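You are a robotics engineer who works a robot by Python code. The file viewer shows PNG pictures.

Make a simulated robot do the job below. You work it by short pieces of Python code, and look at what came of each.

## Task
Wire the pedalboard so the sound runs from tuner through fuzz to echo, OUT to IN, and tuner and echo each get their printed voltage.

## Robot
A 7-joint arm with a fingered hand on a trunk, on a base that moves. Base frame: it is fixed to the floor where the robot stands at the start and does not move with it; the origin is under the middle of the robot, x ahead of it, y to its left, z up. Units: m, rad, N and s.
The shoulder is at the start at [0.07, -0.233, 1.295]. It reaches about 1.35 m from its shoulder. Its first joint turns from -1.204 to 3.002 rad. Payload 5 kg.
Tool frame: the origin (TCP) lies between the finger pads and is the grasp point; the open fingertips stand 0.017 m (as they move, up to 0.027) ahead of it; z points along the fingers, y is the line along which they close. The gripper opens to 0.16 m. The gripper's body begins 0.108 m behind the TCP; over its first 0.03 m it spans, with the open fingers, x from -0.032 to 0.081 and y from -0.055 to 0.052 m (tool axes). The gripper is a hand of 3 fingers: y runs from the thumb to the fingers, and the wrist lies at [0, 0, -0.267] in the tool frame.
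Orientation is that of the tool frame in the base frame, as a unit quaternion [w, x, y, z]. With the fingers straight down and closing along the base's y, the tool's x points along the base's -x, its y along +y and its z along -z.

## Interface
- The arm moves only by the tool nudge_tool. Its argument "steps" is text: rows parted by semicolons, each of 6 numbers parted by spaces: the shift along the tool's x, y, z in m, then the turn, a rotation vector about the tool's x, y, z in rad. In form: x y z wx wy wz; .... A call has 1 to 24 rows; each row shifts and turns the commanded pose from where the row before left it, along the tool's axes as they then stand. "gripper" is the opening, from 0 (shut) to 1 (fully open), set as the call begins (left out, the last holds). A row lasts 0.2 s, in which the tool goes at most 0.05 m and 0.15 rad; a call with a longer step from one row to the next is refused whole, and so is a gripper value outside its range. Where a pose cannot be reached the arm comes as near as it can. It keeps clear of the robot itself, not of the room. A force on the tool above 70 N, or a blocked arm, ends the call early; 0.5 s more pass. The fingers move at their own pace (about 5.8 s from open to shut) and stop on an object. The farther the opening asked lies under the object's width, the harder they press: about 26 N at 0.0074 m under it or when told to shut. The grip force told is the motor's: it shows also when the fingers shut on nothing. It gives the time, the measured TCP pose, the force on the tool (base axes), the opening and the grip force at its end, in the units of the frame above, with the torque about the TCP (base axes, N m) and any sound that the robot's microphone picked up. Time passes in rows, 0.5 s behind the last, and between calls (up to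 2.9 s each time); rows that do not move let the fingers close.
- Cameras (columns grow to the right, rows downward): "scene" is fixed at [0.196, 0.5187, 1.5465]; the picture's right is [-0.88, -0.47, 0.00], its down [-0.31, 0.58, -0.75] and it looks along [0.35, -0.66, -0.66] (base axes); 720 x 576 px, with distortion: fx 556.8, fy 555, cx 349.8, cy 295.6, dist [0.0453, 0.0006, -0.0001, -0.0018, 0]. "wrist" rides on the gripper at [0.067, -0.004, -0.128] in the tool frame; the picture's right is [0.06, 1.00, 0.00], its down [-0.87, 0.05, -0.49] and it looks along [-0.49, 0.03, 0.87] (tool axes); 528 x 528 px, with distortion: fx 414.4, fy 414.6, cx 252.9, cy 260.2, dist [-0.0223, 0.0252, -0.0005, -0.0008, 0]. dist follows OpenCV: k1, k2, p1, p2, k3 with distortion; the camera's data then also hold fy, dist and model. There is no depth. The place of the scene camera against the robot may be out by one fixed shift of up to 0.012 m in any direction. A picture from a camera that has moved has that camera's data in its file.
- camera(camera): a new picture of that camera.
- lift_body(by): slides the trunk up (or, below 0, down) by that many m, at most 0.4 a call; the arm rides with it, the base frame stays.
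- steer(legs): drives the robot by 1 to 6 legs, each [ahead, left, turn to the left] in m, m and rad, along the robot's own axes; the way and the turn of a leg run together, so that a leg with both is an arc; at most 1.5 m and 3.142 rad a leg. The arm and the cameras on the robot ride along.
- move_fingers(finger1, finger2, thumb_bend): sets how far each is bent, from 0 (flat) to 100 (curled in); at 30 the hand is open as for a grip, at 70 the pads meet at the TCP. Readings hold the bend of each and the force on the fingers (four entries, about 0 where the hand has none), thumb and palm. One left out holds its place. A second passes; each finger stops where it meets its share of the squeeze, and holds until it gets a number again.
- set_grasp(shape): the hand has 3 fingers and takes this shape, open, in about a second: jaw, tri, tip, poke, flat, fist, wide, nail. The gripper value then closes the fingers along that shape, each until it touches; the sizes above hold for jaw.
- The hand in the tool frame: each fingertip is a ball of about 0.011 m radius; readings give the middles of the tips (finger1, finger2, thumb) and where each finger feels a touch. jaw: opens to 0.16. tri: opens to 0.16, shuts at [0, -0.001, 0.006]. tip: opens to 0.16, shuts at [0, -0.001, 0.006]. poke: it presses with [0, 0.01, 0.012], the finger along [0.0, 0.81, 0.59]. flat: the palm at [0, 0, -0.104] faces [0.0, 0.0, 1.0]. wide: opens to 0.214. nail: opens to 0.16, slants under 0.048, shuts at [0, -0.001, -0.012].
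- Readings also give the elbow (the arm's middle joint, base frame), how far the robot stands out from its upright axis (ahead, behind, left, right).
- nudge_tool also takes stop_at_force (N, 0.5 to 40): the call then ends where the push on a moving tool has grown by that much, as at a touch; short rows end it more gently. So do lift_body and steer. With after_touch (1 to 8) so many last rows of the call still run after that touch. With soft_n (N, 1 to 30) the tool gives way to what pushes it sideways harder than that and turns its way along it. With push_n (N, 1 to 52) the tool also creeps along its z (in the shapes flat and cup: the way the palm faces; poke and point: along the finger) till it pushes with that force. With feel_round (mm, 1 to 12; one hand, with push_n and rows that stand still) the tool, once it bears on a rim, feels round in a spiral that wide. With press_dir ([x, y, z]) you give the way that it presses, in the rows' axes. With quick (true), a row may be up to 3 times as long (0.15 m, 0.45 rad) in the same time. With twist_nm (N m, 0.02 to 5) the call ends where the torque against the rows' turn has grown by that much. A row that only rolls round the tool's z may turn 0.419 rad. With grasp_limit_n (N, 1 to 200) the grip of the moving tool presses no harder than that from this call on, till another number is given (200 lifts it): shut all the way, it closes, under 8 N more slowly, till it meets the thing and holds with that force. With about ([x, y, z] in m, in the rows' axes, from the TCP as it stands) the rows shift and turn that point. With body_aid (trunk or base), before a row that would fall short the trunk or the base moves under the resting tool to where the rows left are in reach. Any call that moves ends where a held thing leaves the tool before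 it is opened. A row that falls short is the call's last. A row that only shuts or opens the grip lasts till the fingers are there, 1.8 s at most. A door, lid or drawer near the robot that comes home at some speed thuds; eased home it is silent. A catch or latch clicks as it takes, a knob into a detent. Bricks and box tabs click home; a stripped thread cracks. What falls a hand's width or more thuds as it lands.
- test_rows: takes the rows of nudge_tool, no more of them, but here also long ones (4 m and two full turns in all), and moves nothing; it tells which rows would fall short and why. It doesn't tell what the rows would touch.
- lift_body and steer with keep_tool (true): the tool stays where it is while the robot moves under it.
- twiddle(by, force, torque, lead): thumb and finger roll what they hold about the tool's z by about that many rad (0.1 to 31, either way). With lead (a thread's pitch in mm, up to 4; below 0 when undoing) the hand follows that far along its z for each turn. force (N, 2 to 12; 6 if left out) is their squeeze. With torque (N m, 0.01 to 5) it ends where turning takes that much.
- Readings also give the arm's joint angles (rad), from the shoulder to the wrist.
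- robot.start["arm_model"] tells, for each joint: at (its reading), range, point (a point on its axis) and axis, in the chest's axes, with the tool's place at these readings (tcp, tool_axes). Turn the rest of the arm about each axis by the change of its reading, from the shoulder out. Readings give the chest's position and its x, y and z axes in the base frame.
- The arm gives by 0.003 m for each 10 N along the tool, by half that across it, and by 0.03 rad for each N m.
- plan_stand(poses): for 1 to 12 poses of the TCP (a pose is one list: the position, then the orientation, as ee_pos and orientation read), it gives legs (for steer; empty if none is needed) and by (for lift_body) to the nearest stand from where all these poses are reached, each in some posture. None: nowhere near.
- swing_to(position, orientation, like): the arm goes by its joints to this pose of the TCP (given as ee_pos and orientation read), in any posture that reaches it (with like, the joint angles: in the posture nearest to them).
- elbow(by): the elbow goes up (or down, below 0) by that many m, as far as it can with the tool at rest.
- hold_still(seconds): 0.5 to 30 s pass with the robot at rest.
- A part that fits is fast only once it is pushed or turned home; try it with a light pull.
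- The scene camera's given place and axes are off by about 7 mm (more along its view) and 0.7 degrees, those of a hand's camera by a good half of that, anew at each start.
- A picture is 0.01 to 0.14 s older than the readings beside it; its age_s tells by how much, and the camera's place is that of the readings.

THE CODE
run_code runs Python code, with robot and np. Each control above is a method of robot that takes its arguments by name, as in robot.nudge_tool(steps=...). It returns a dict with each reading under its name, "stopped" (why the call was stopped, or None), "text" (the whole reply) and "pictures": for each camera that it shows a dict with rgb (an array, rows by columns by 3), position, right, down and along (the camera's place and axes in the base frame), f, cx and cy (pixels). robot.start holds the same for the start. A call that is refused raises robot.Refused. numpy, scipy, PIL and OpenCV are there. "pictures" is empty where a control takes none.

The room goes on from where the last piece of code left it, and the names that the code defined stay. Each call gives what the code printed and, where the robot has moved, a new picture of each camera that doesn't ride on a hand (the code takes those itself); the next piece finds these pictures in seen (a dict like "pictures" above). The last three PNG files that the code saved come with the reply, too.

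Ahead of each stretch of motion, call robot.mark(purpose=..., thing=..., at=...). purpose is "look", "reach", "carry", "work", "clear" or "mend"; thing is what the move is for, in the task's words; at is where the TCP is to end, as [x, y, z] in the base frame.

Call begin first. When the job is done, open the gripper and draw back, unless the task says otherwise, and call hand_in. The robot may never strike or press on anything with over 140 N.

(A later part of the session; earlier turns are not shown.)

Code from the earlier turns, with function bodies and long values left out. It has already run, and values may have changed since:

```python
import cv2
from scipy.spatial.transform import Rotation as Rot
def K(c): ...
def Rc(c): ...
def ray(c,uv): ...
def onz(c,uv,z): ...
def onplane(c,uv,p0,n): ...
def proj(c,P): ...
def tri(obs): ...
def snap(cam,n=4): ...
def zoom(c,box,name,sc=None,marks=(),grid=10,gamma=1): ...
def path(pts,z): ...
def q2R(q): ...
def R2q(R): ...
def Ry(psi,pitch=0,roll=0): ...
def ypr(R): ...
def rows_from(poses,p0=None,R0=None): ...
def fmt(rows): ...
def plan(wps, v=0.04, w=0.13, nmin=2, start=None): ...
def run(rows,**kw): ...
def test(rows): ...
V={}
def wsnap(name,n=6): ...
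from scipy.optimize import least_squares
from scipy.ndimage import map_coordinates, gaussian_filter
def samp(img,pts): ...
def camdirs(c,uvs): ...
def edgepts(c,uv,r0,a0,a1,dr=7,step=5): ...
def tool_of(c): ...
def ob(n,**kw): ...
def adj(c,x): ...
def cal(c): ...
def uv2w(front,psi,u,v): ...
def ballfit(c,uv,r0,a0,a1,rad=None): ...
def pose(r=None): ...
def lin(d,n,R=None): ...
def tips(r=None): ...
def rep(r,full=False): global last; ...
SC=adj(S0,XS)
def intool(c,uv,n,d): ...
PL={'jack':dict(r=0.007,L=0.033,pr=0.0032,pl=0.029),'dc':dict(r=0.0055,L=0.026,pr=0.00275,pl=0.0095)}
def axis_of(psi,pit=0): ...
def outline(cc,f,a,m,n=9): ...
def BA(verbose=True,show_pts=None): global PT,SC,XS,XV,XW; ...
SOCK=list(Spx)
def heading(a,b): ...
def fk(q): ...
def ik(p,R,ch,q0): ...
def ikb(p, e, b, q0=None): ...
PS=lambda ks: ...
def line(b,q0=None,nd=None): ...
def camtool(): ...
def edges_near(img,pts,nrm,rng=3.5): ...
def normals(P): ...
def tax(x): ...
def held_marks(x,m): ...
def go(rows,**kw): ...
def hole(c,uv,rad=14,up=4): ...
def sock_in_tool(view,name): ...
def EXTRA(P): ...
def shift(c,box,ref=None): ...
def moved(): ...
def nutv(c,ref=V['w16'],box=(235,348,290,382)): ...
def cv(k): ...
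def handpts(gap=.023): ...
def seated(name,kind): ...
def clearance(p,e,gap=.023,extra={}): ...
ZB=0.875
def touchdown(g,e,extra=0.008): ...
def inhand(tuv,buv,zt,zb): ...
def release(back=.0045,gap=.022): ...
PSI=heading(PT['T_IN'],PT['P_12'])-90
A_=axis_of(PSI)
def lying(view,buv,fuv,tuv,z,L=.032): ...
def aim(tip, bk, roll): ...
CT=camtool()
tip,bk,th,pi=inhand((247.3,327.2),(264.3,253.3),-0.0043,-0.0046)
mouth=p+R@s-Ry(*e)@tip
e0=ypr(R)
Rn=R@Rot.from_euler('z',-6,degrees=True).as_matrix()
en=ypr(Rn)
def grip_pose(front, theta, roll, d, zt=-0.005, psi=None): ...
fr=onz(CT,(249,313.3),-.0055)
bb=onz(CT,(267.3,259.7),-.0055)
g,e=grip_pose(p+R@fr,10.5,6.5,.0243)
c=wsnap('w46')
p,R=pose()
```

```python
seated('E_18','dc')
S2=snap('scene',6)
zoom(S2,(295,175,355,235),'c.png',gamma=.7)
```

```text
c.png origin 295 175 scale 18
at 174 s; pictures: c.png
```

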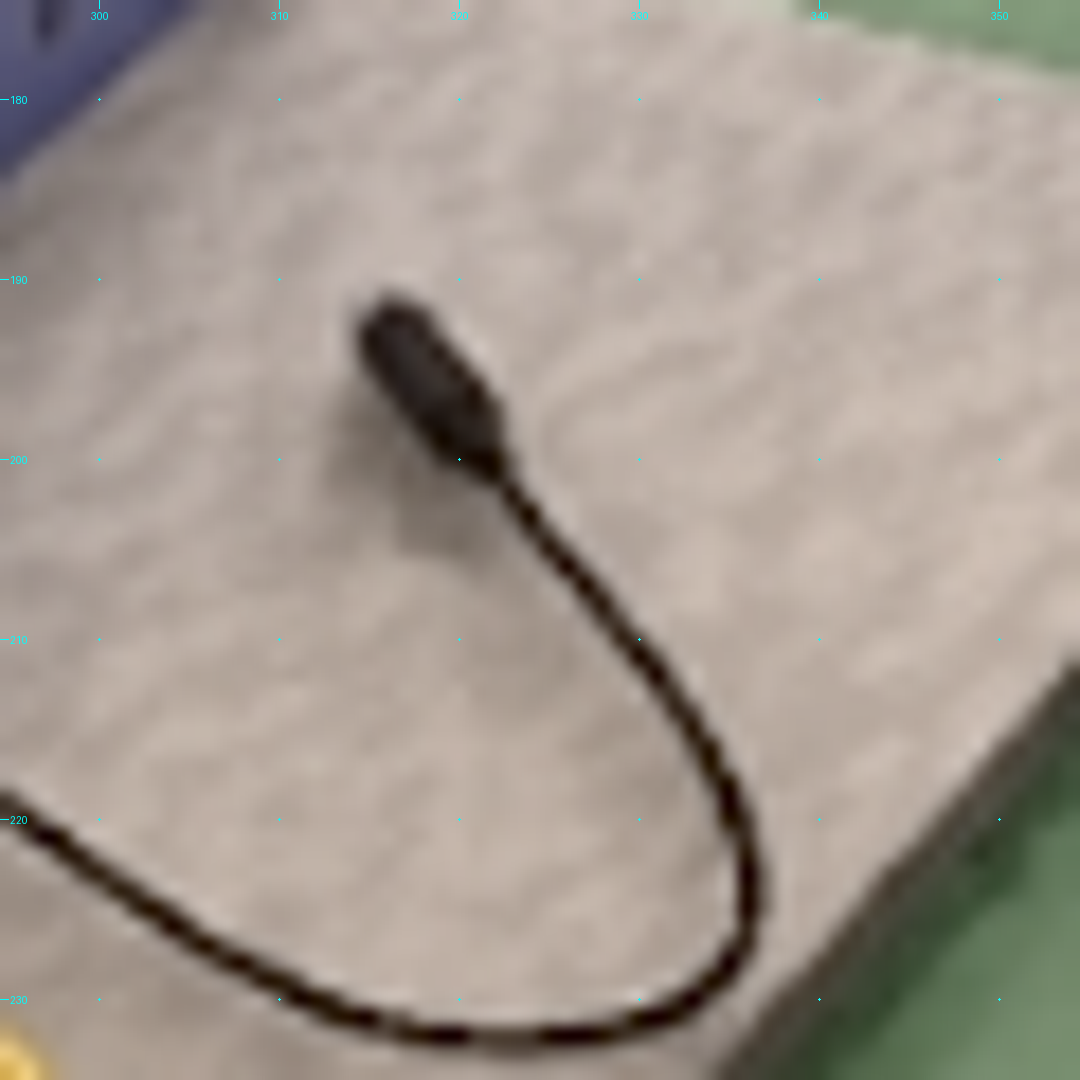

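```python
z=ZB+.0052; f=onz(SC,(316.2,193),z); b=onz(SC,(321.8,200.5),z); psiD=heading(f,b); print(f,b,psiD,np.linalg.norm(f-b))
fD=(f+b)/2+axis_of(psiD)*.0165
g,e=grip_pose(fD,10.5,0,.0238,psi=psiD); print(g,e,clearance(g,e,.019)); g[2]=0.897
p,R=pose()
run(lin(-A_*.0027,2,R))
robot.mark(purpose='clear',thing='power plug in echo 18 V',at=list(p+[-.005,0,.03]))
run(np.zeros((1,6)),gripper=.014/.16)
p,R=pose()
robot.mark(purpose='reach',thing='short power lead, second plug',at=[g[0],g[1],0.875])
r=go(plan([(p+[-.004,0,.024],(11,-1,6)),(g+[.006,.03,.028],(e[0]+12,0,1)),(g,e)],v=0.02,w=.12),gripper=.02/.16)
c=wsnap('w47');p,R=pose();print(p,ypr(R),g)
o=outline(cal(c),fD,axis_of(psiD),PL['dc'])
zoom(c,(190,180,330,320),'a.png',grid=10,marks=list(np.vstack([o['F'],o['B']])),gamma=.6)
S2=moved();zoom(S2,(220,160,320,260),'c.png',gamma=.7)
```

```text
[ 0.7483 -0.3798  0.8802] [ 0.7225 -0.3592  0.8802] -38.48091916101432 0.03296824395764816
[ 0.7298 -0.3648  0.8752] (np.float64(-27.98091916101432), np.float64(0.0), 0) board 3.9(th0)
t 174.9 p [ 0.7844 -0.2599  0.8904] ypr [11.55 -1.14  6.69] F [-3.5, -0.7, 4.0] T [0.14, -0.08, -0.04] gap 0.0 gf 11.8 ff [1.8, 12.5, 0.1, 0.1, 12.9, 0.0] STOP: 
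   touch : [[0.0088, -0.0004, -0.0063], [-0.0103, 0.0011, -0.0045], [-0.0049, -0.0081, -0.0025]]
   stops so far : 1
t 176.8 p [ 0.7844 -0.2602  0.8908] ypr [11.66 -1.13  6.57] F [-0.2, 0.1, -0.7] T [-0.02, 0.01, -0.03] gap 0.0136 gf 0.1 ff [0.0, 0.0, 0.1, 0.0, 0.0, 0.1] STOP: 
   mean force : [-0.23, -0.15, -0.04]
   stops so far : 1
t 179.6 p [ 0.7327 -0.3628  0.8978] ypr [-27.54   0.05   0.22] F [0.3, 0.4, 0.5] T [0.03, 0.01, 0.03] gap 0.0188 gf 0.1 ff [0.0, 0.1, 0.1, 0.0, 0.0, 0.0] STOP: 
   stops so far : 1
[ 0.7304 -0.3625  0.8977] [-27.7988   0.1599   0.1238] [ 0.7298 -0.3648  0.897 ]
a.png origin 190 180 scale 7
tuner (array([-0.05, -0.03], dtype=float32), 1.0) board (array([-0.03,  0.  ], dtype=float32), 1.0) power (array([-0.71,  0.02], dtype=float32), 0.6) fuzz (array([-0.05, -0.08], dtype=float32), 0.98) echo (array([-0.08, -0.02], dtype=float32), 1.0)
c.png origin 220 160 scale 11
at 180 s; pictures: scene, a.png, c.png
```

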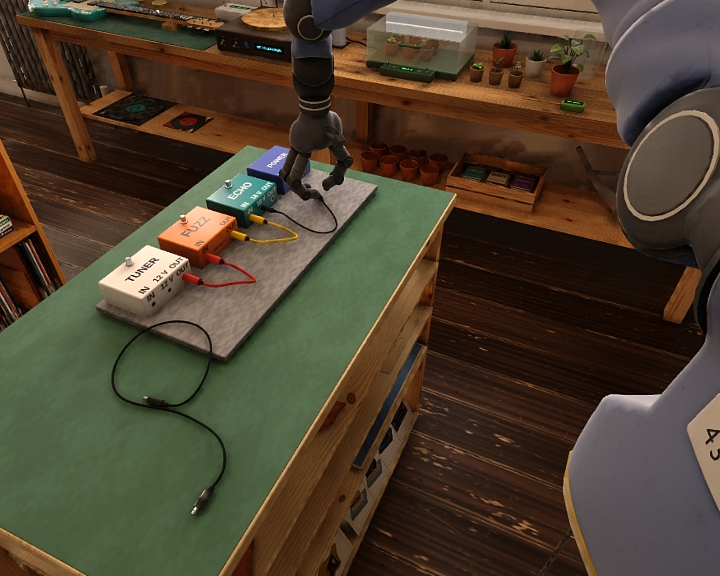

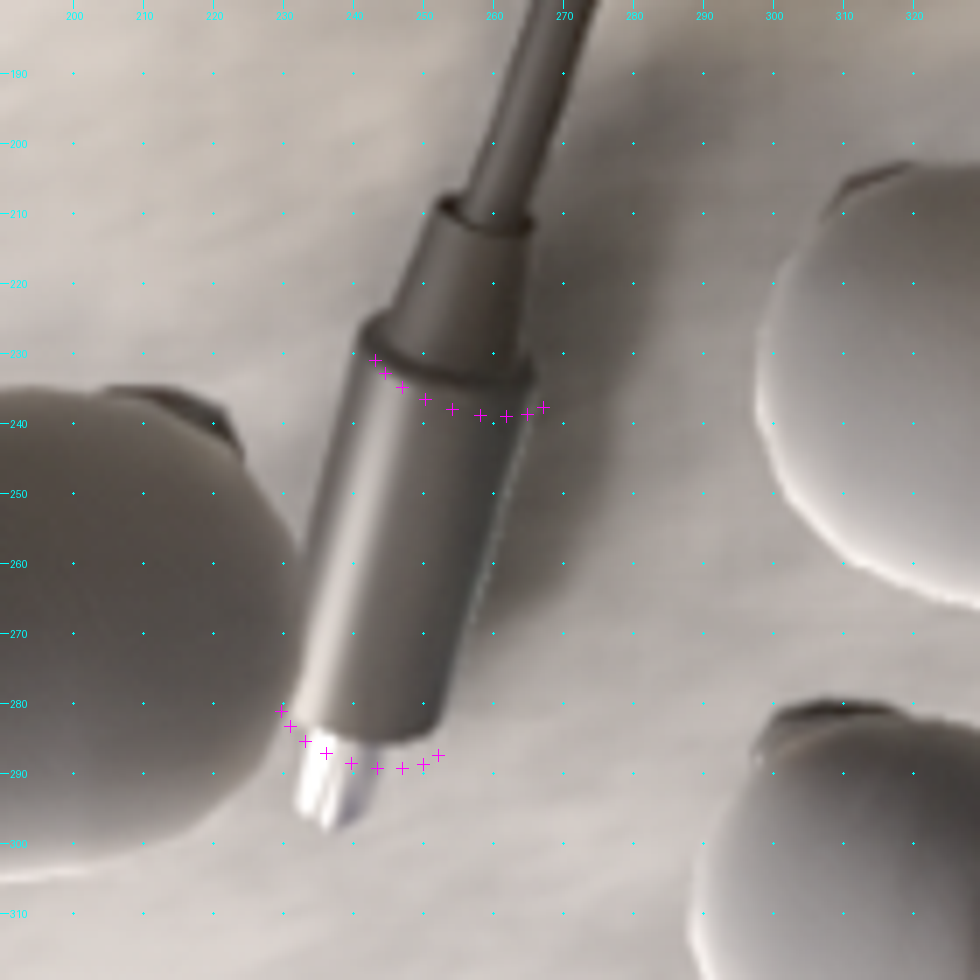

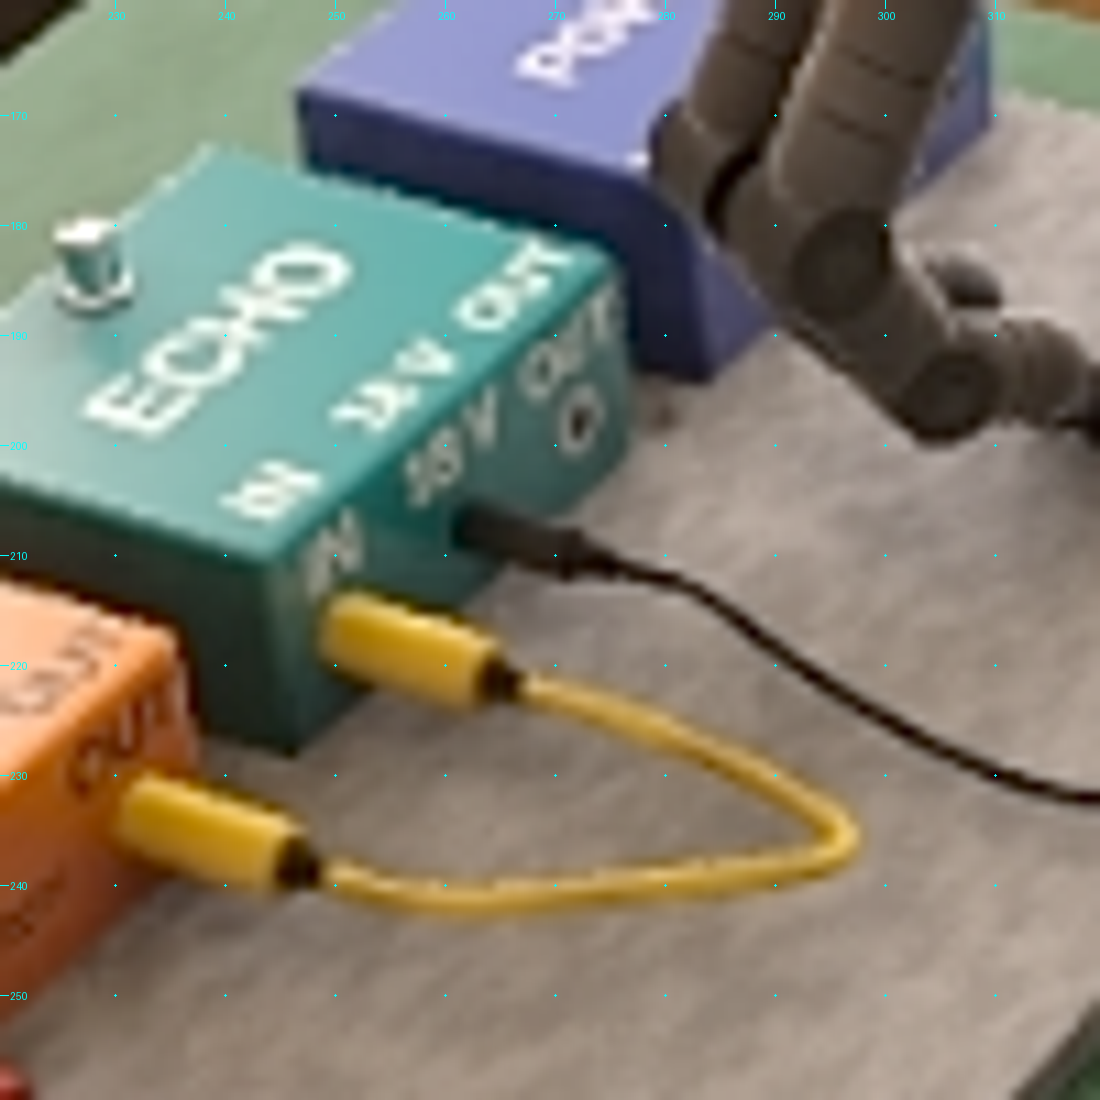

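```python
fD,psiD=lying('w47',(253.4,230),(241,279.5),(236.8,295.3),ZB+.0052,L=.024)
g,e=grip_pose(fD,10.5,0,.0243,psi=psiD); g[2]=0.879
r=touchdown(g,e)
c=wsnap('w48');p,R=pose();print(p,ypr(R),g)
def ideal(theta=10.5,d=.024,zt=-.0055):
    a=np.array([-np.cos(np.radians(theta)),-np.sin(np.radians(theta)),0]); o=outline(CT,np.array([0,-.0002,zt])+a*d,a,PL['dc']); return np.vstack([o['F'],o['B']])
zoom(c,(195,205,335,345),'a.png',grid=10,marks=ideal(),gamma=.55)
```

```text
[ 0.7282 -0.3652  0.8802] [ 0.7471 -0.3794  0.8802] [ 0.7536 -0.3845  0.8802] psi -37.17951451699395 -36.99737006759617 L 0.023635672142507128 0.031904972388801786
t 182.3 p [ 0.7297 -0.3656  0.8743] ypr [-26.82  -0.16  -0.2 ] F [-0.5, -0.3, 0.1] T [-0.01, 0.0, 0.01] gap 0.0192 gf 0.0 ff [0.1, 0.0, 0.1, 0.0, 0.1, 0.0] STOP: stopped in row 11: the force on the tool changed by as much as was asked; the commanded pose now lies on the row's line, as far along as the tool got
   stops so far : 1
[ 0.7296 -0.3664  0.8732] [-26.9412  -0.1504  -0.1149] [ 0.7279 -0.3647  0.879 ]
a.png origin 195 205 scale 7
at 182 s; pictures: scene, a.png
```

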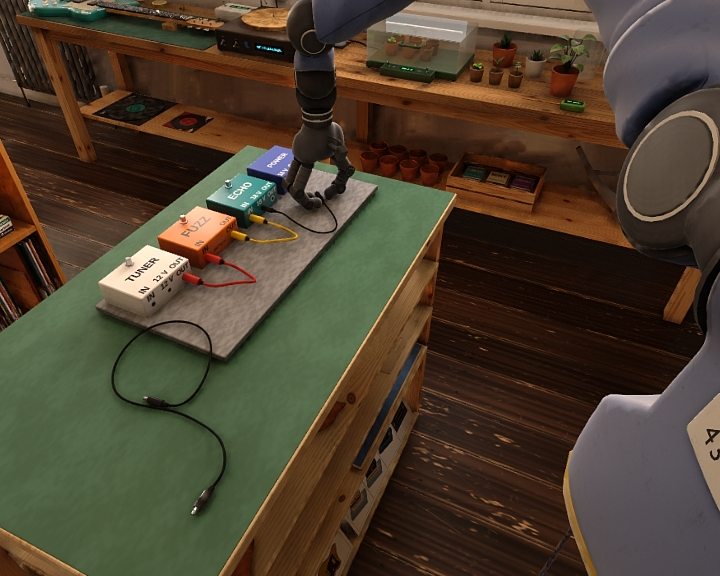

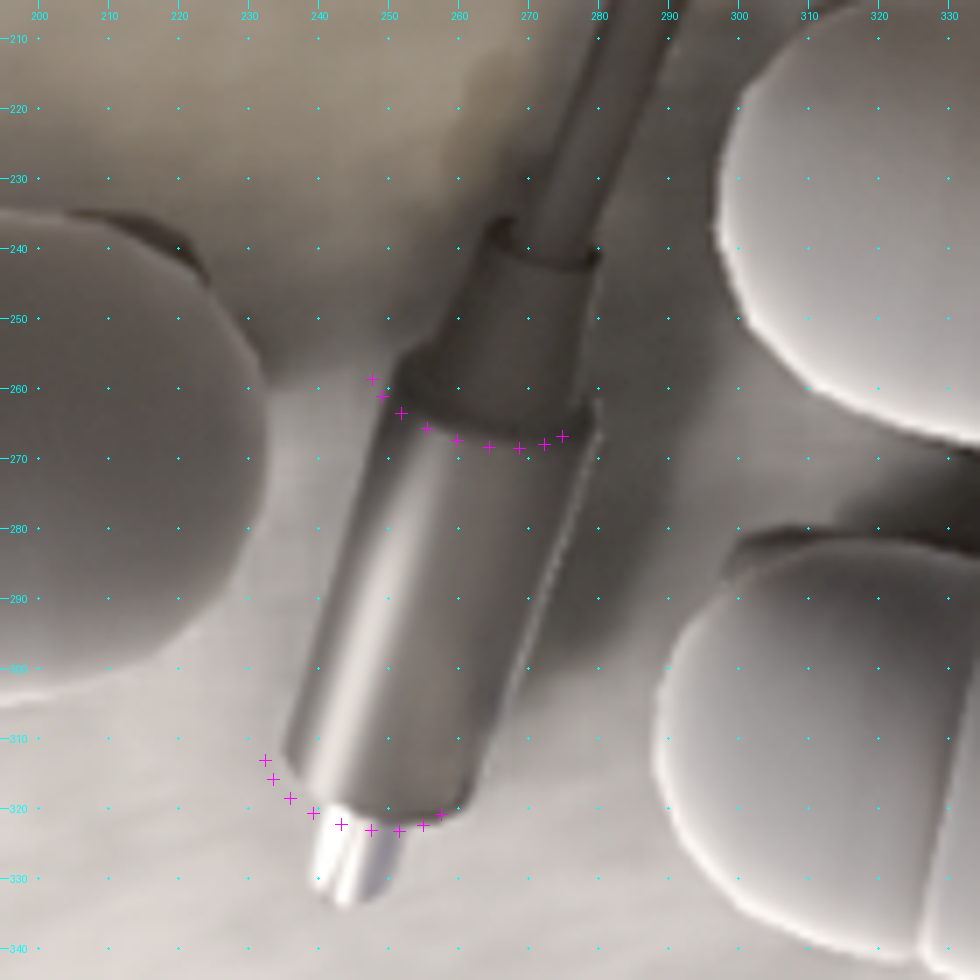

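```python
rows=np.zeros((4,6)); rows[0,:2]=[.001,.0005]
r=run(rows,gripper=0,grasp_limit_n=7,push_n=2.5); tips()
c=wsnap('w49');p,R=pose();print(p,ypr(R))
zoom(c,(195,205,335,345),'a.png',grid=10,marks=ideal(),gamma=.55)
```

```text
t 183.6 p [ 0.729  -0.3638  0.8751] ypr [-26.82  -0.16  -0.2 ] F [1.4, 1.7, 3.0] T [0.06, 0.0, -0.02] gap 0.0023 gf 4.7 ff [3.4, 0.4, 0.0, 0.0, 1.9, 0.1] STOP: 
   mean force : [0.35, 0.21, 2.13]
   touch : [[0.0151, 0.0067, -0.0016], [-0.0156, 0.0043, -0.0087], [-0.0001, -0.0073, -0.0078]]
   stops so far : 1
tips [[0.0146, 0.0058, -0.0111], [-0.0143, 0.0134, -0.0112], [-0.0002, -0.0168, -0.013]] bend [76.0, 73.0, 59.0]
[ 0.729  -0.3655  0.8741] [-26.9307   0.0112  -0.0722]
a.png origin 195 205 scale 7
at 184 s; pictures: scene, a.png
```

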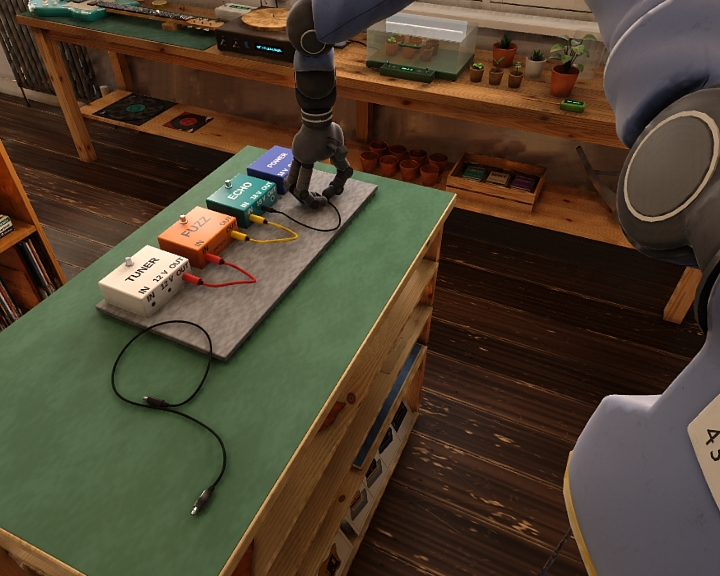

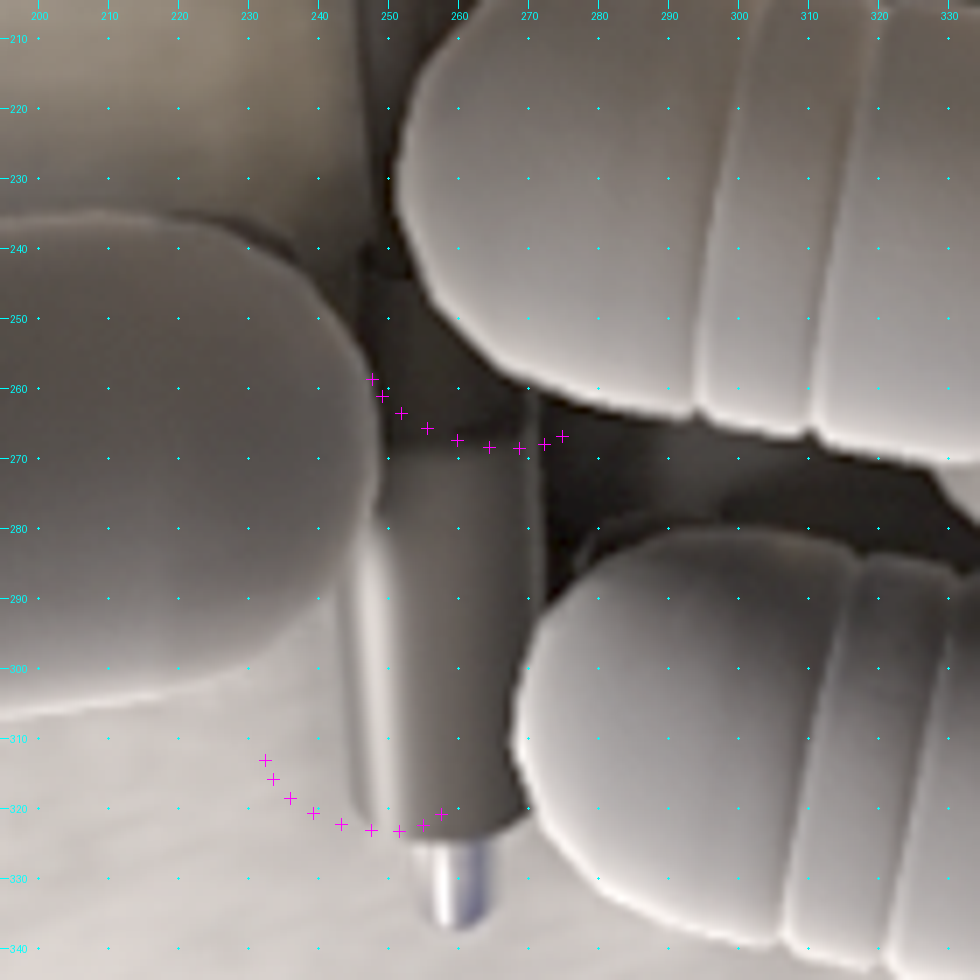

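```python
robot.mark(purpose='mend',thing='skewed power plug, grip anew in place',at=list(p))
r=run(np.zeros((1,6)),gripper=.014/.16); tips()
c=wsnap('w50');p,R=pose();print(p,ypr(R))
zoom(c,(195,205,335,345),'a.png',grid=10,marks=ideal(),gamma=.55)
```

```text
t 185.0 p [ 0.7288 -0.3642  0.8747] ypr [-26.82  -0.3   -0.28] F [-0.4, 0.3, 1.6] T [0.03, -0.01, 0.0] gap 0.0142 gf 0.0 ff [0.7, 0.5, 0.1, 0.0, 0.9, 0.0] STOP: 
   mean force : [-0.1, 0.02, 1.54]
   touch : [[0.0144, 0.0179, -0.0005], [-0.0151, 0.0174, -0.0008], [-0.0005, -0.0184, -0.0015]]
   stops so far : 1
tips [[0.0151, 0.0181, -0.0107], [-0.0153, 0.0184, -0.0112], [0.0009, -0.0191, -0.0129]] bend [71.0, 71.0, 57.0]
[ 0.7287 -0.3657  0.8736] [-26.9092  -0.0233  -0.0939]
a.png origin 195 205 scale 7
at 185 s; pictures: scene, a.png
```

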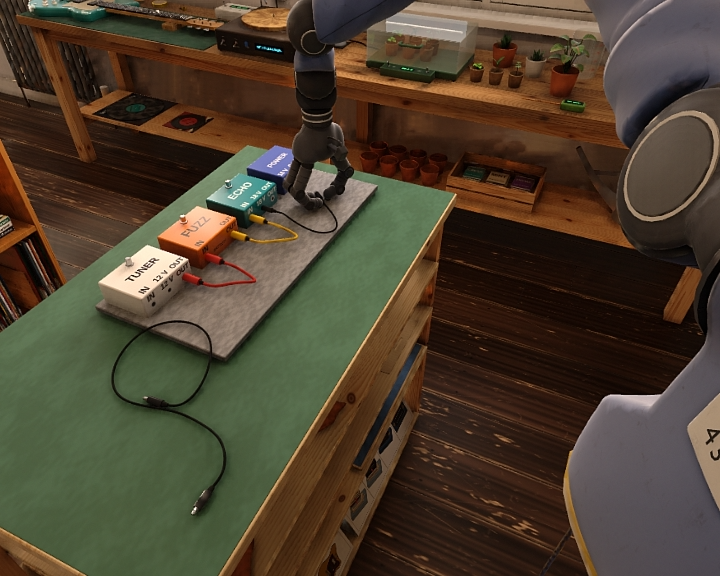

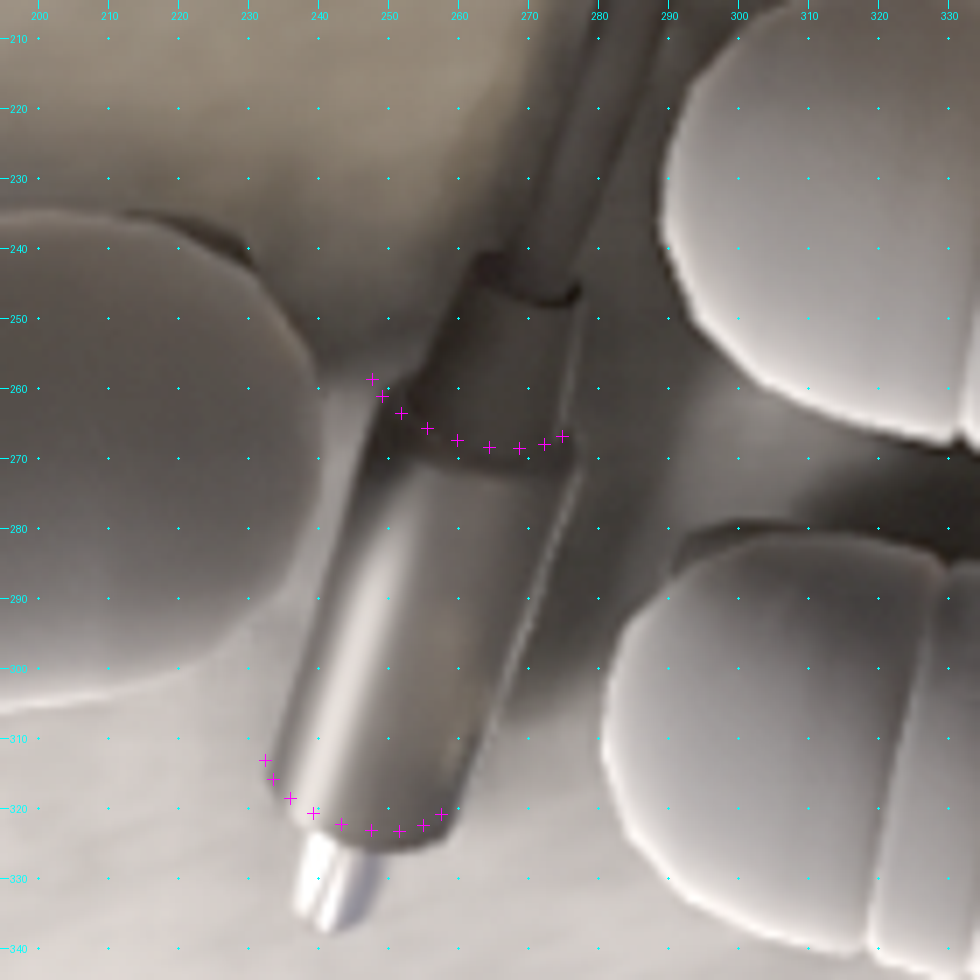

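```python
rows=np.zeros((4,6)); rows[0,:2]=[-.0011,0]
r=run(rows,gripper=0.0008/.16,grasp_limit_n=10,push_n=2); tips()
c=wsnap('w51');p,R=pose();print(p,ypr(R))
zoom(c,(195,205,335,345),'a.png',grid=10,marks=ideal(),gamma=.55)
```

```text
t 186.3 p [ 0.7299 -0.3648  0.8744] ypr [-26.82  -0.16  -0.2 ] F [-0.2, 0.5, 2.2] T [0.04, -0.04, -0.03] gap 0.0017 gf 5.1 ff [1.6, 2.4, 0.0, 0.0, 3.9, 0.0] STOP: 
   mean force : [0.37, 0.57, 3.08]
   touch : [[0.0146, 0.0064, -0.0022], [-0.0163, 0.004, -0.0084], [-0.0013, -0.0067, -0.0088]]
   stops so far : 1
tips [[0.0146, 0.0065, -0.0101], [-0.0147, 0.0122, -0.0116], [-0.0002, -0.0164, -0.013]] bend [75.0, 73.0, 59.0]
[ 0.7284 -0.3664  0.8738] [-26.9182  -0.0301  -0.0859]
a.png origin 195 205 scale 7
at 186 s; pictures: scene, a.png
```

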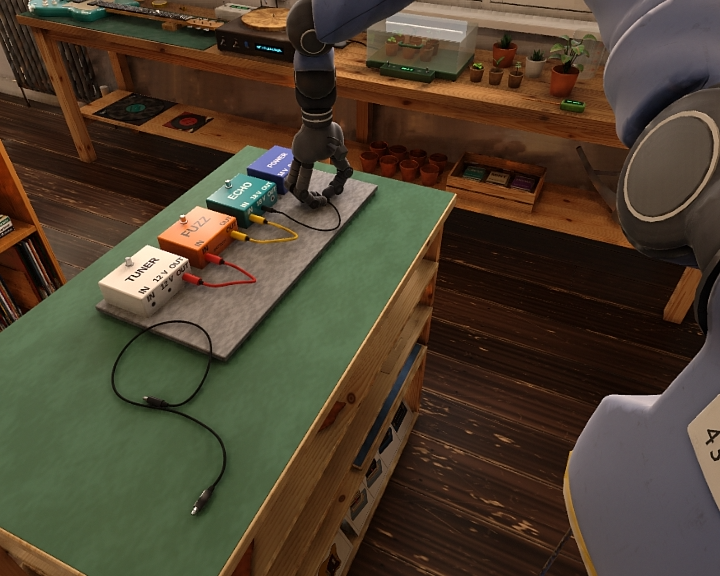

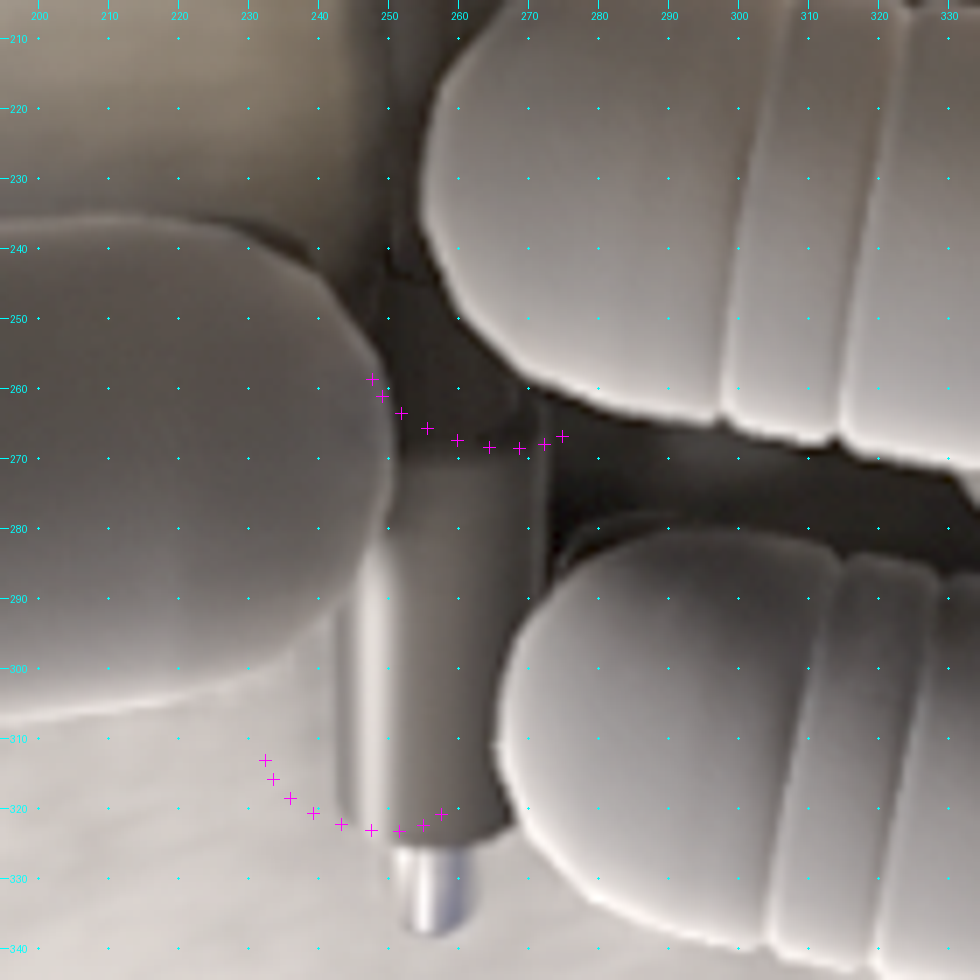

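```python
rows=np.zeros((4,6)); rows[2:,2]=-.001
r=run(rows,gripper=0,grasp_limit_n=16); tips()
c=wsnap('w52');p,R=pose();print(p,ypr(R))
zoom(c,(195,205,335,345),'a.png',grid=10,marks=ideal(),gamma=.55)
```

```text
t 187.4 p [ 0.73   -0.3643  0.8758] ypr [-26.82  -0.3   -0.28] F [0.1, 0.2, -0.3] T [0.02, 0.02, -0.02] gap 0.0012 gf 5.3 ff [0.3, 2.0, 0.0, 0.0, 4.4, 0.1] STOP: 
   touch : [[0.008, 0.0013, -0.0081], [-0.0151, 0.0039, -0.0066], [0.0, -0.0058, -0.0075]]
   stops so far : 1
tips [[0.0146, 0.0065, -0.0101], [-0.0149, 0.0127, -0.0103], [0.0006, -0.0149, -0.0128]] bend [75.0, 74.0, 60.0]
[ 0.7294 -0.3659  0.8761] [-26.847   -0.1317  -0.0435]
a.png origin 195 205 scale 7
at 187 s; pictures: scene, a.png
```

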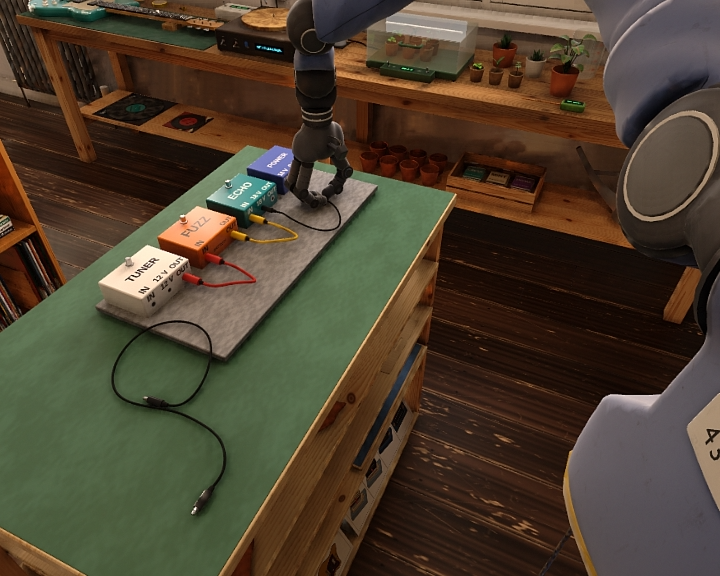

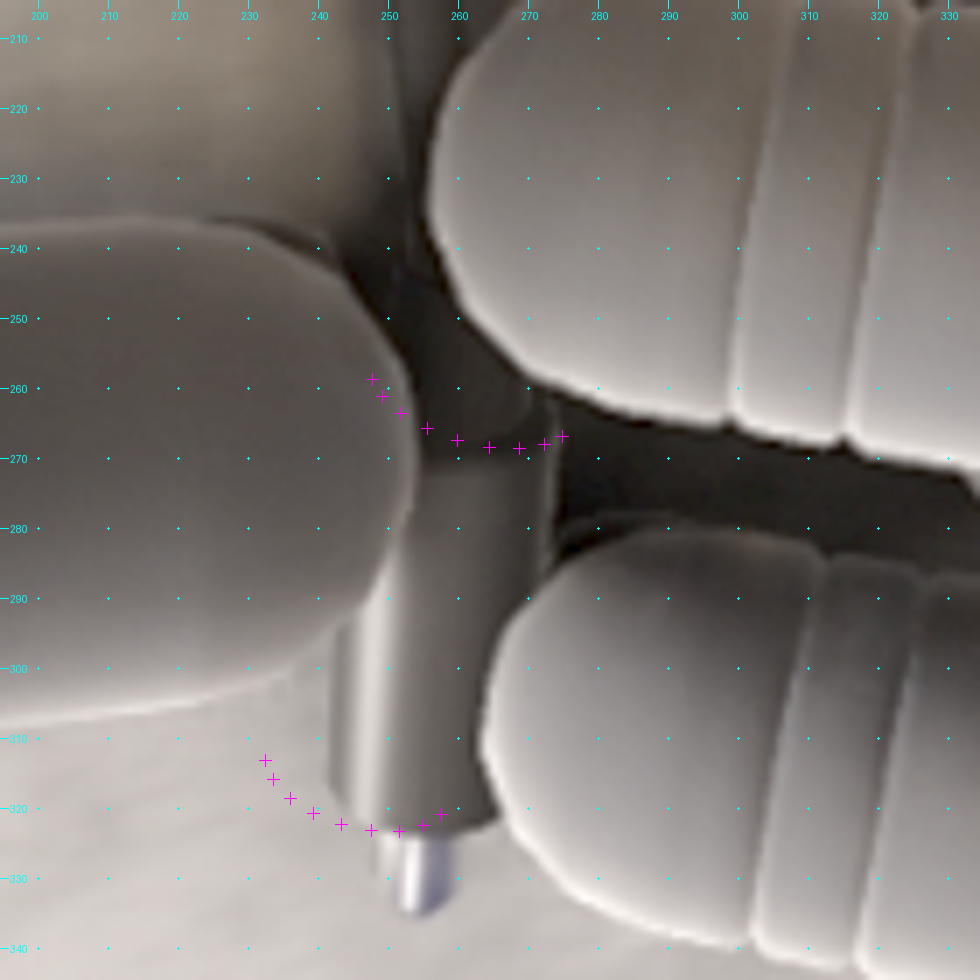

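```python
tip,bk,th,pi=inhand((254,332.3),(259.5,266),-0.0035,-0.0058)
e=aim(tip,bk,0); tgt=PT['P_18']-A_*0.025+[0,0,0.002]-Ry(*e)@tip; print(tgt,e,clearance(tgt+A_*.034,e,0))
p,R=pose()
robot.mark(purpose='carry',thing='short power lead to power 18 V',at=list(tgt))
r=go(plan([(p+[0,0,.01],(-26,0,0)),(tgt+[-.012,0,.001],(-10,-2,0)),(tgt,e)],v=0.007,w=.09)); tips()
c=wsnap('w53');p,R=pose();print(p,ypr(R))
zoom(c,(0,0,528,528),'b.png',grid=50,marks=proj(cal(c),[PT[k] for k in SOCK]),gamma=.8)
zoom(c,(195,225,335,395),'a.png',grid=10,marks=proj(CT,[tip,bk]),gamma=.55)
```

```text
tip [-0.0336 -0.0008 -0.0035] back [-0.0021 -0.0009 -0.0058] len 0.0316 yaw -0.14 pitch -4.18
[ 0.7525 -0.3659  0.8894] (np.float64(0.9674686575527376), np.float64(-4.180191618827884), 0) echo 0.1(f21), power 0.1(f20)
t 189.4 p [ 0.7526 -0.3646  0.8906] ypr [ 0.91 -4.36  0.31] F [-0.2, 0.4, -0.6] T [0.0, 0.0, -0.04] gap 0.0011 gf 5.1 ff [0.5, 2.0, 0.1, 0.0, 4.3, 0.1] STOP: 
   touch : [[0.0072, 0.0011, -0.0079], [-0.0153, 0.003, -0.0076], [-0.0007, -0.0061, -0.0077]]
   stops so far : 1
tips [[0.0146, 0.0065, -0.0101], [-0.0149, 0.0118, -0.0119], [0.0006, -0.0149, -0.0128]] bend [75.0, 74.0, 60.0]
[ 0.7524 -0.3659  0.8894] [ 1.1863 -4.1549  0.3156]
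b.png origin 0 0 scale 2
a.png origin 195 225 scale 6
at 190 s; pictures: scene, b.png, a.png
```

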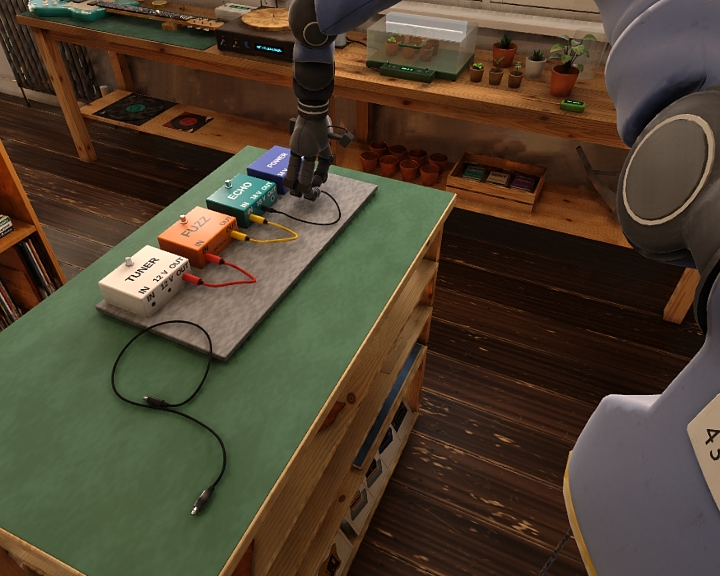

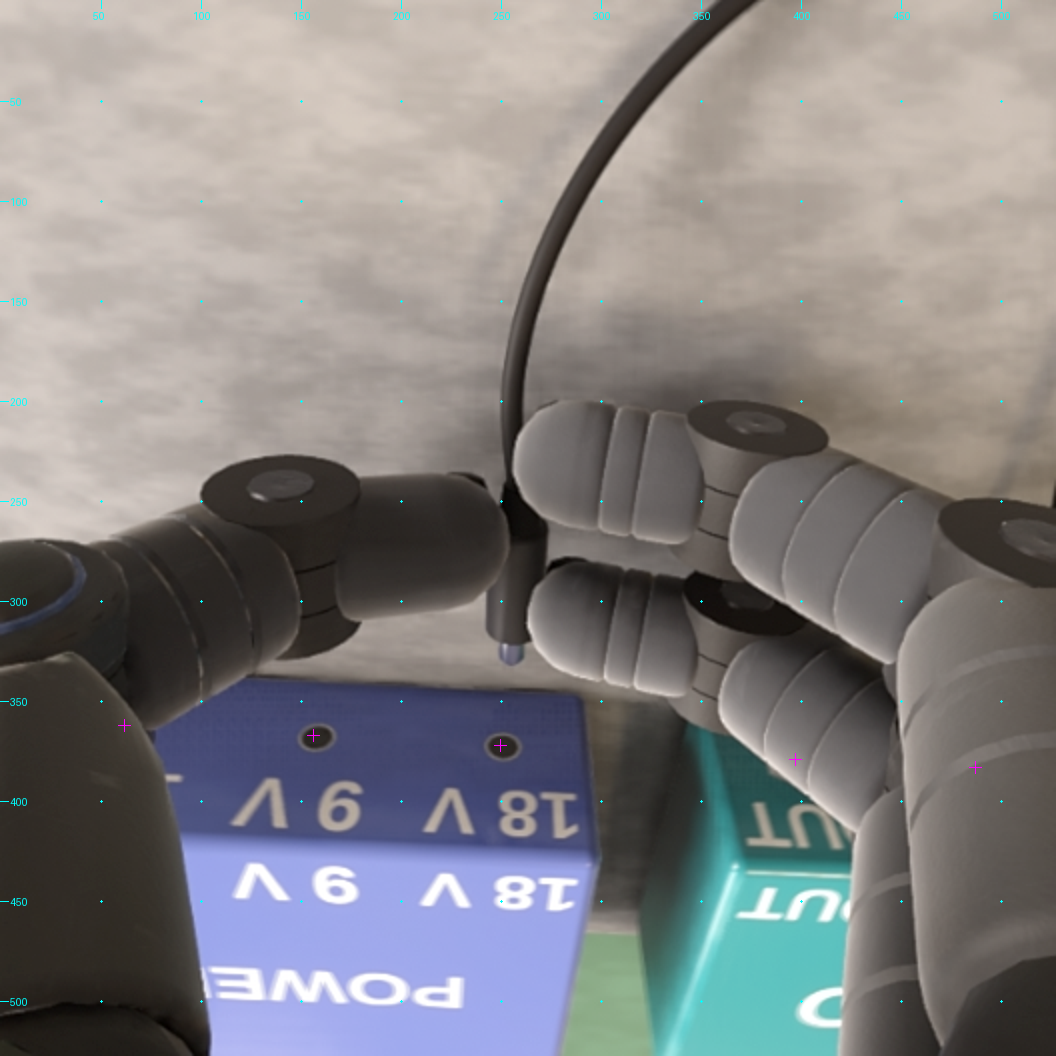

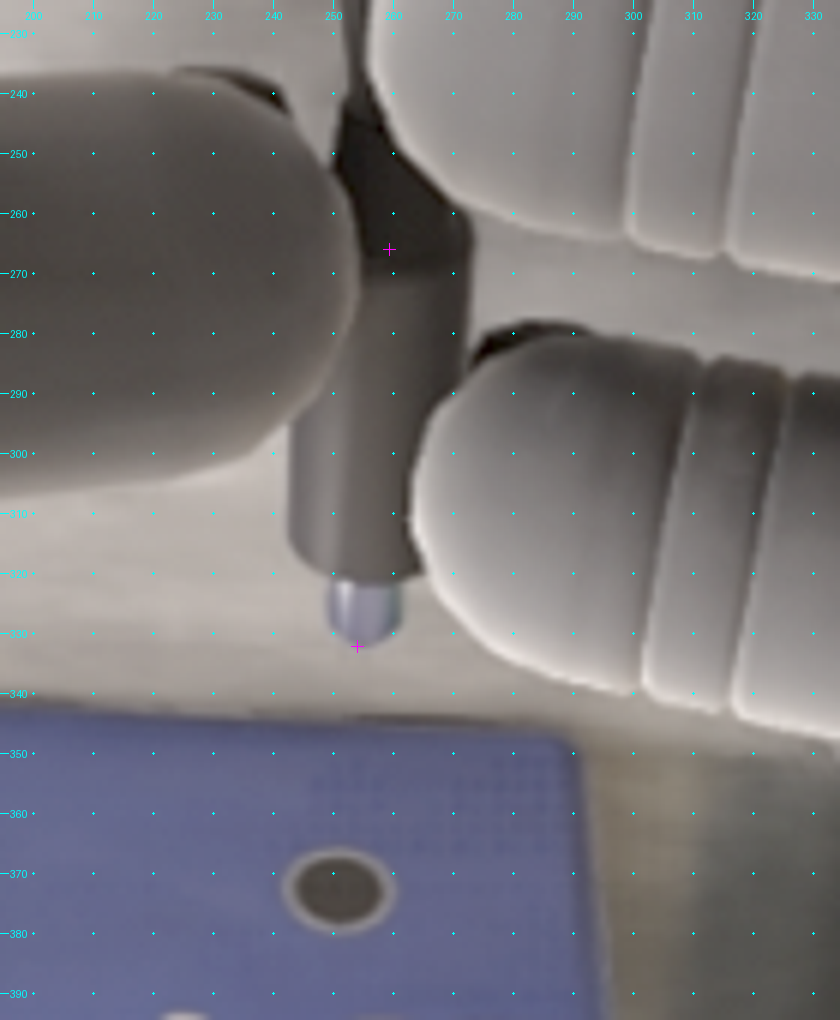

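```python
def ring(c,uv,rad=13):
    # centre of the dark, unsaturated hole inside a DC socket's ring
    u,v=int(round(uv[0])),int(round(uv[1])); pts=[]
    g=c['rgb'].astype(float)
    for a in np.radians(np.arange(0,360,10)):
        rr=np.arange(2,rad,.1); P=np.array(uv)+rr[:,None]*[np.cos(a),np.sin(a)]; s=samp(g,P).sum(1)
        d=gaussian_filter(s,5,order=1,mode='nearest'); pts.append(P[d.argmax()])
    (x,y),(w,h),an=cv2.fitEllipse(np.array(pts,np.float32)); return np.array([x,y]),(round(w,1),round(h,1))
for k,uv in dict(P_18=(251,372.8),P_9=(158,368)).items():
    h,s=ring(V['w53'],uv); print(k,h,s); ob(k,w53=tuple(h)+(.25,))
BA(False,show_pts=lambda n:n in ('P_18',)); CT=camtool()
tip,bk,th,pi=inhand((255,328.3),(259.3,265.3),-0.0021,-0.0059)
s=sock_in_tool('w53','P_18'); p,R=pose(); print(XV['w53'],R@(s-tip))
e=aim(tip,bk,0); mouth=p+R@s-Ry(*e)@tip
r=go(plan([(mouth-A_*.012,e),(mouth-A_*.004,e)],v=0.008))
c=wsnap('w54');p,R=pose();print(p,ypr(R),'depth',(p-mouth)@A_,mouth)
a=(tip-bk)/np.linalg.norm(tip-bk); print(proj(CT,[tip+a*.004]))
zoom(c,(135,255,315,405),'a.png',grid=10,marks=proj(CT,[tip,tip+a*.004]),gamma=.6)
```

```text
P_18 [251.0209 372.9597] (10.9, 14.5)
P_9 [158.0555 368.3265] (10.5, 15.0)
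XW [-0.0022 -0.0017 -0.0052 -0.0031  0.0088  0.0042] [0.0005 0.0005 0.0011 0.0026 0.0024 0.0023]
XS [ 0.0036  0.0126  0.0063  0.0139  0.0009 -0.0012] [0.0051 0.0041 0.0027 0.0038 0.0044 0.0029]
P_18 [ 0.8111 -0.3653  0.8933] [0.0008 0.0007 0.001 ]
tip [-0.0327 -0.0005 -0.0021] back [-0.0018 -0.001  -0.0059] len 0.0312 yaw -0.97 pitch -7.0
[-0.0002 -0.0002 -0.0001 -0.0001  0.0001 -0.    ] [ 0.0264  0.0006 -0.0005]
t 194.7 p [ 0.7748 -0.3653  0.8876] ypr [ 0.02 -7.11 -0.35] F [-0.2, 0.3, -0.2] T [0.01, 0.01, -0.03] gap 0.0011 gf 5.0 ff [0.4, 2.0, 0.1, 0.1, 4.4, 0.0] STOP: 
   touch : [[0.0086, 0.0012, -0.0086], [-0.0167, 0.0034, -0.0069], [-0.0009, -0.0062, -0.0078]]
   stops so far : 1
[ 0.7738 -0.3654  0.8864] [-0.1735 -7.0345 -0.3307] depth -0.0053801858385256 [ 0.7791 -0.3648  0.8873]
[[254.5167 335.3598]]
a.png origin 135 255 scale 6
at 196 s; pictures: scene, a.png
```

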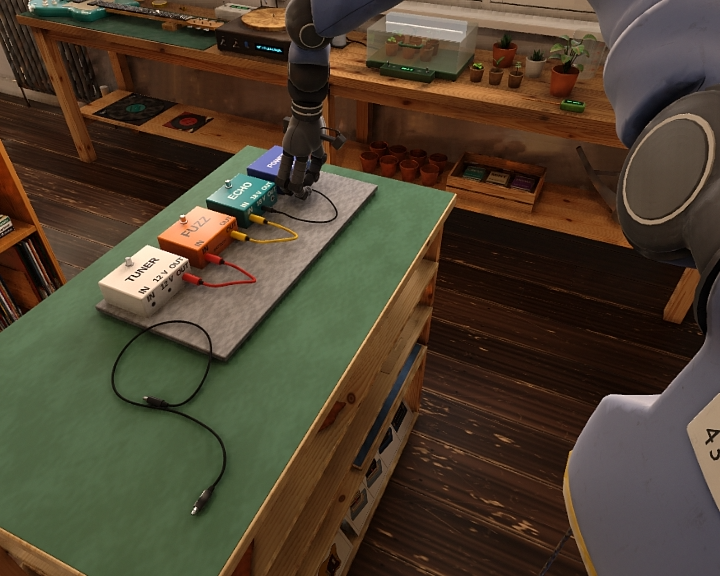

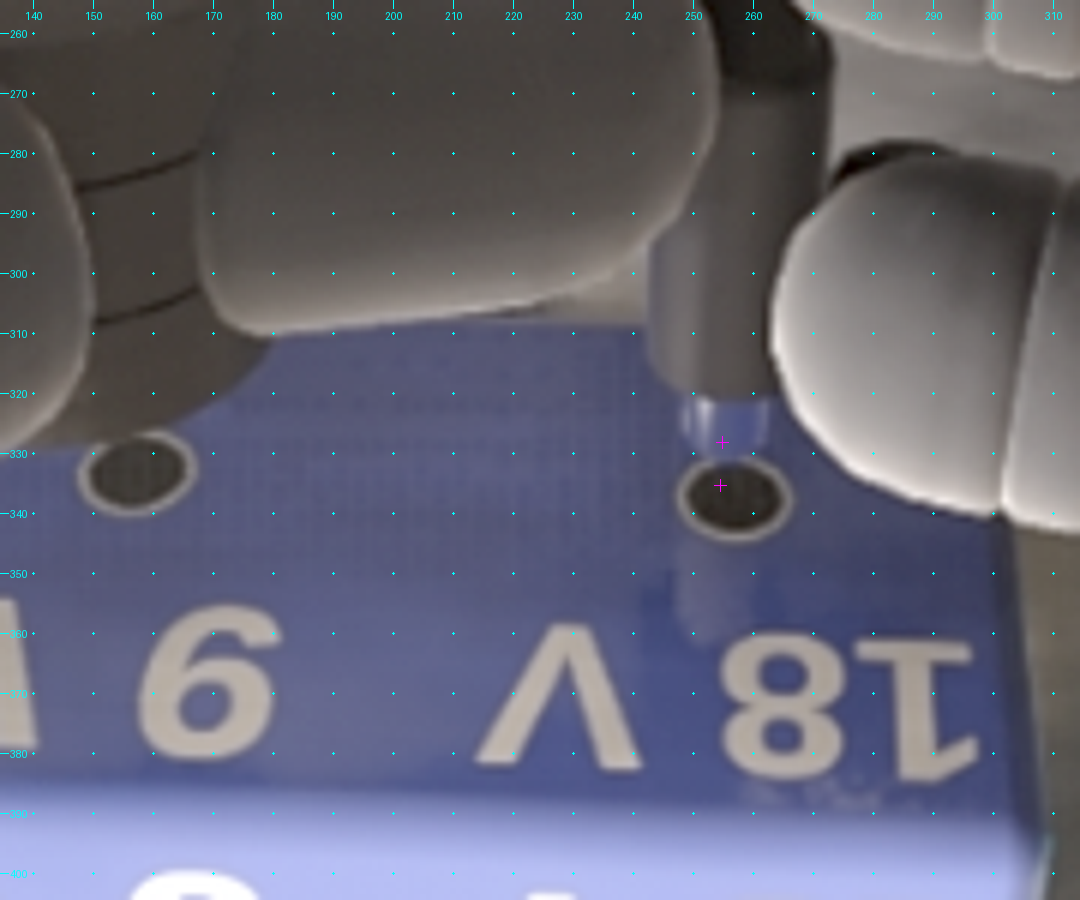

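```python
for k,uv in dict(P_18=(257,337.7),P_9=(157.3,333.3)).items():
    h,s=ring(V['w54'],uv,11); print(k,h,s); ob(k,w54=tuple(h if np.linalg.norm(h-uv)<.6 else uv)+(.25,))
BA(False,show_pts=lambda n:n in ('P_18',)); CT=camtool()
tip,bk,th,pi=inhand((255.2,328.2),(259.3,265.3),-0.0021,-0.0059)
s=sock_in_tool('w54','P_18'); p,R=pose(); d=R@(s-tip); print(XV['w54'],d)
lat=d-A_*(d@A_); mouth=p+d
robot.mark(purpose='work',thing='push power plug into power 18 V',at=list(mouth+A_*.009))
rows=np.vstack([lin(A_*(d@A_-.002)+lat,2,R),lin(A_*.0064,8,R)])
r=run(rows,stop_at_force=3)
c=wsnap('w55');p,R=pose();print(p,ypr(R),'depth',(p-mouth)@A_)
zoom(c,(195,225,325,385),'a.png',grid=10,marks=proj(CT,[tip,bk]),gamma=.6)
```

```text
P_18 [256.9028 337.489 ] (11.4, 15.6)
P_9 [157.3873 333.3713] (10.9, 16.2)
XW [-0.0023 -0.0017 -0.0051 -0.0035  0.0085  0.0043] [0.0005 0.0005 0.001  0.0025 0.0023 0.0022]
XS [ 0.0038  0.0117  0.0059  0.0148  0.001  -0.0006] [0.0048 0.0039 0.0027 0.0036 0.0042 0.0029]
P_18 [ 0.811  -0.3651  0.8931] [0.0008 0.0006 0.001 ]
tip [-0.0326 -0.0004 -0.0021] back [-0.0018 -0.001  -0.0059] len 0.0311 yaw -1.13 pitch -7.02
[-0.0003  0.0003 -0.0002  0.0001  0.0001 -0.0001] [0.0049 0.001  0.0003]
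t 200.3 p [ 0.7792 -0.3631  0.8891] ypr [ 0.02 -7.11 -0.35] F [-0.7, 0.4, 0.3] T [0.0, 0.0, -0.03] gap 0.0 gf 14.6 ff [1.4, 6.8, 0.0, 0.0, 12.5, 0.0] STOP: stopped in row 5: the force on the tool changed by as much as was asked; the commanded pose now lies on the row's line, as far along as the tool got
   touch : [[0.0072, 0.0001, -0.0082], [-0.013, 0.0049, -0.0009], [-0.0038, -0.0059, -0.0038]]
   stops so far : 1
[ 0.7771 -0.3636  0.887 ] [-0.2022 -7.1049 -0.4088] depth -0.0015675030716820043
a.png origin 195 225 scale 6
at 201 s; pictures: scene, a.png
```

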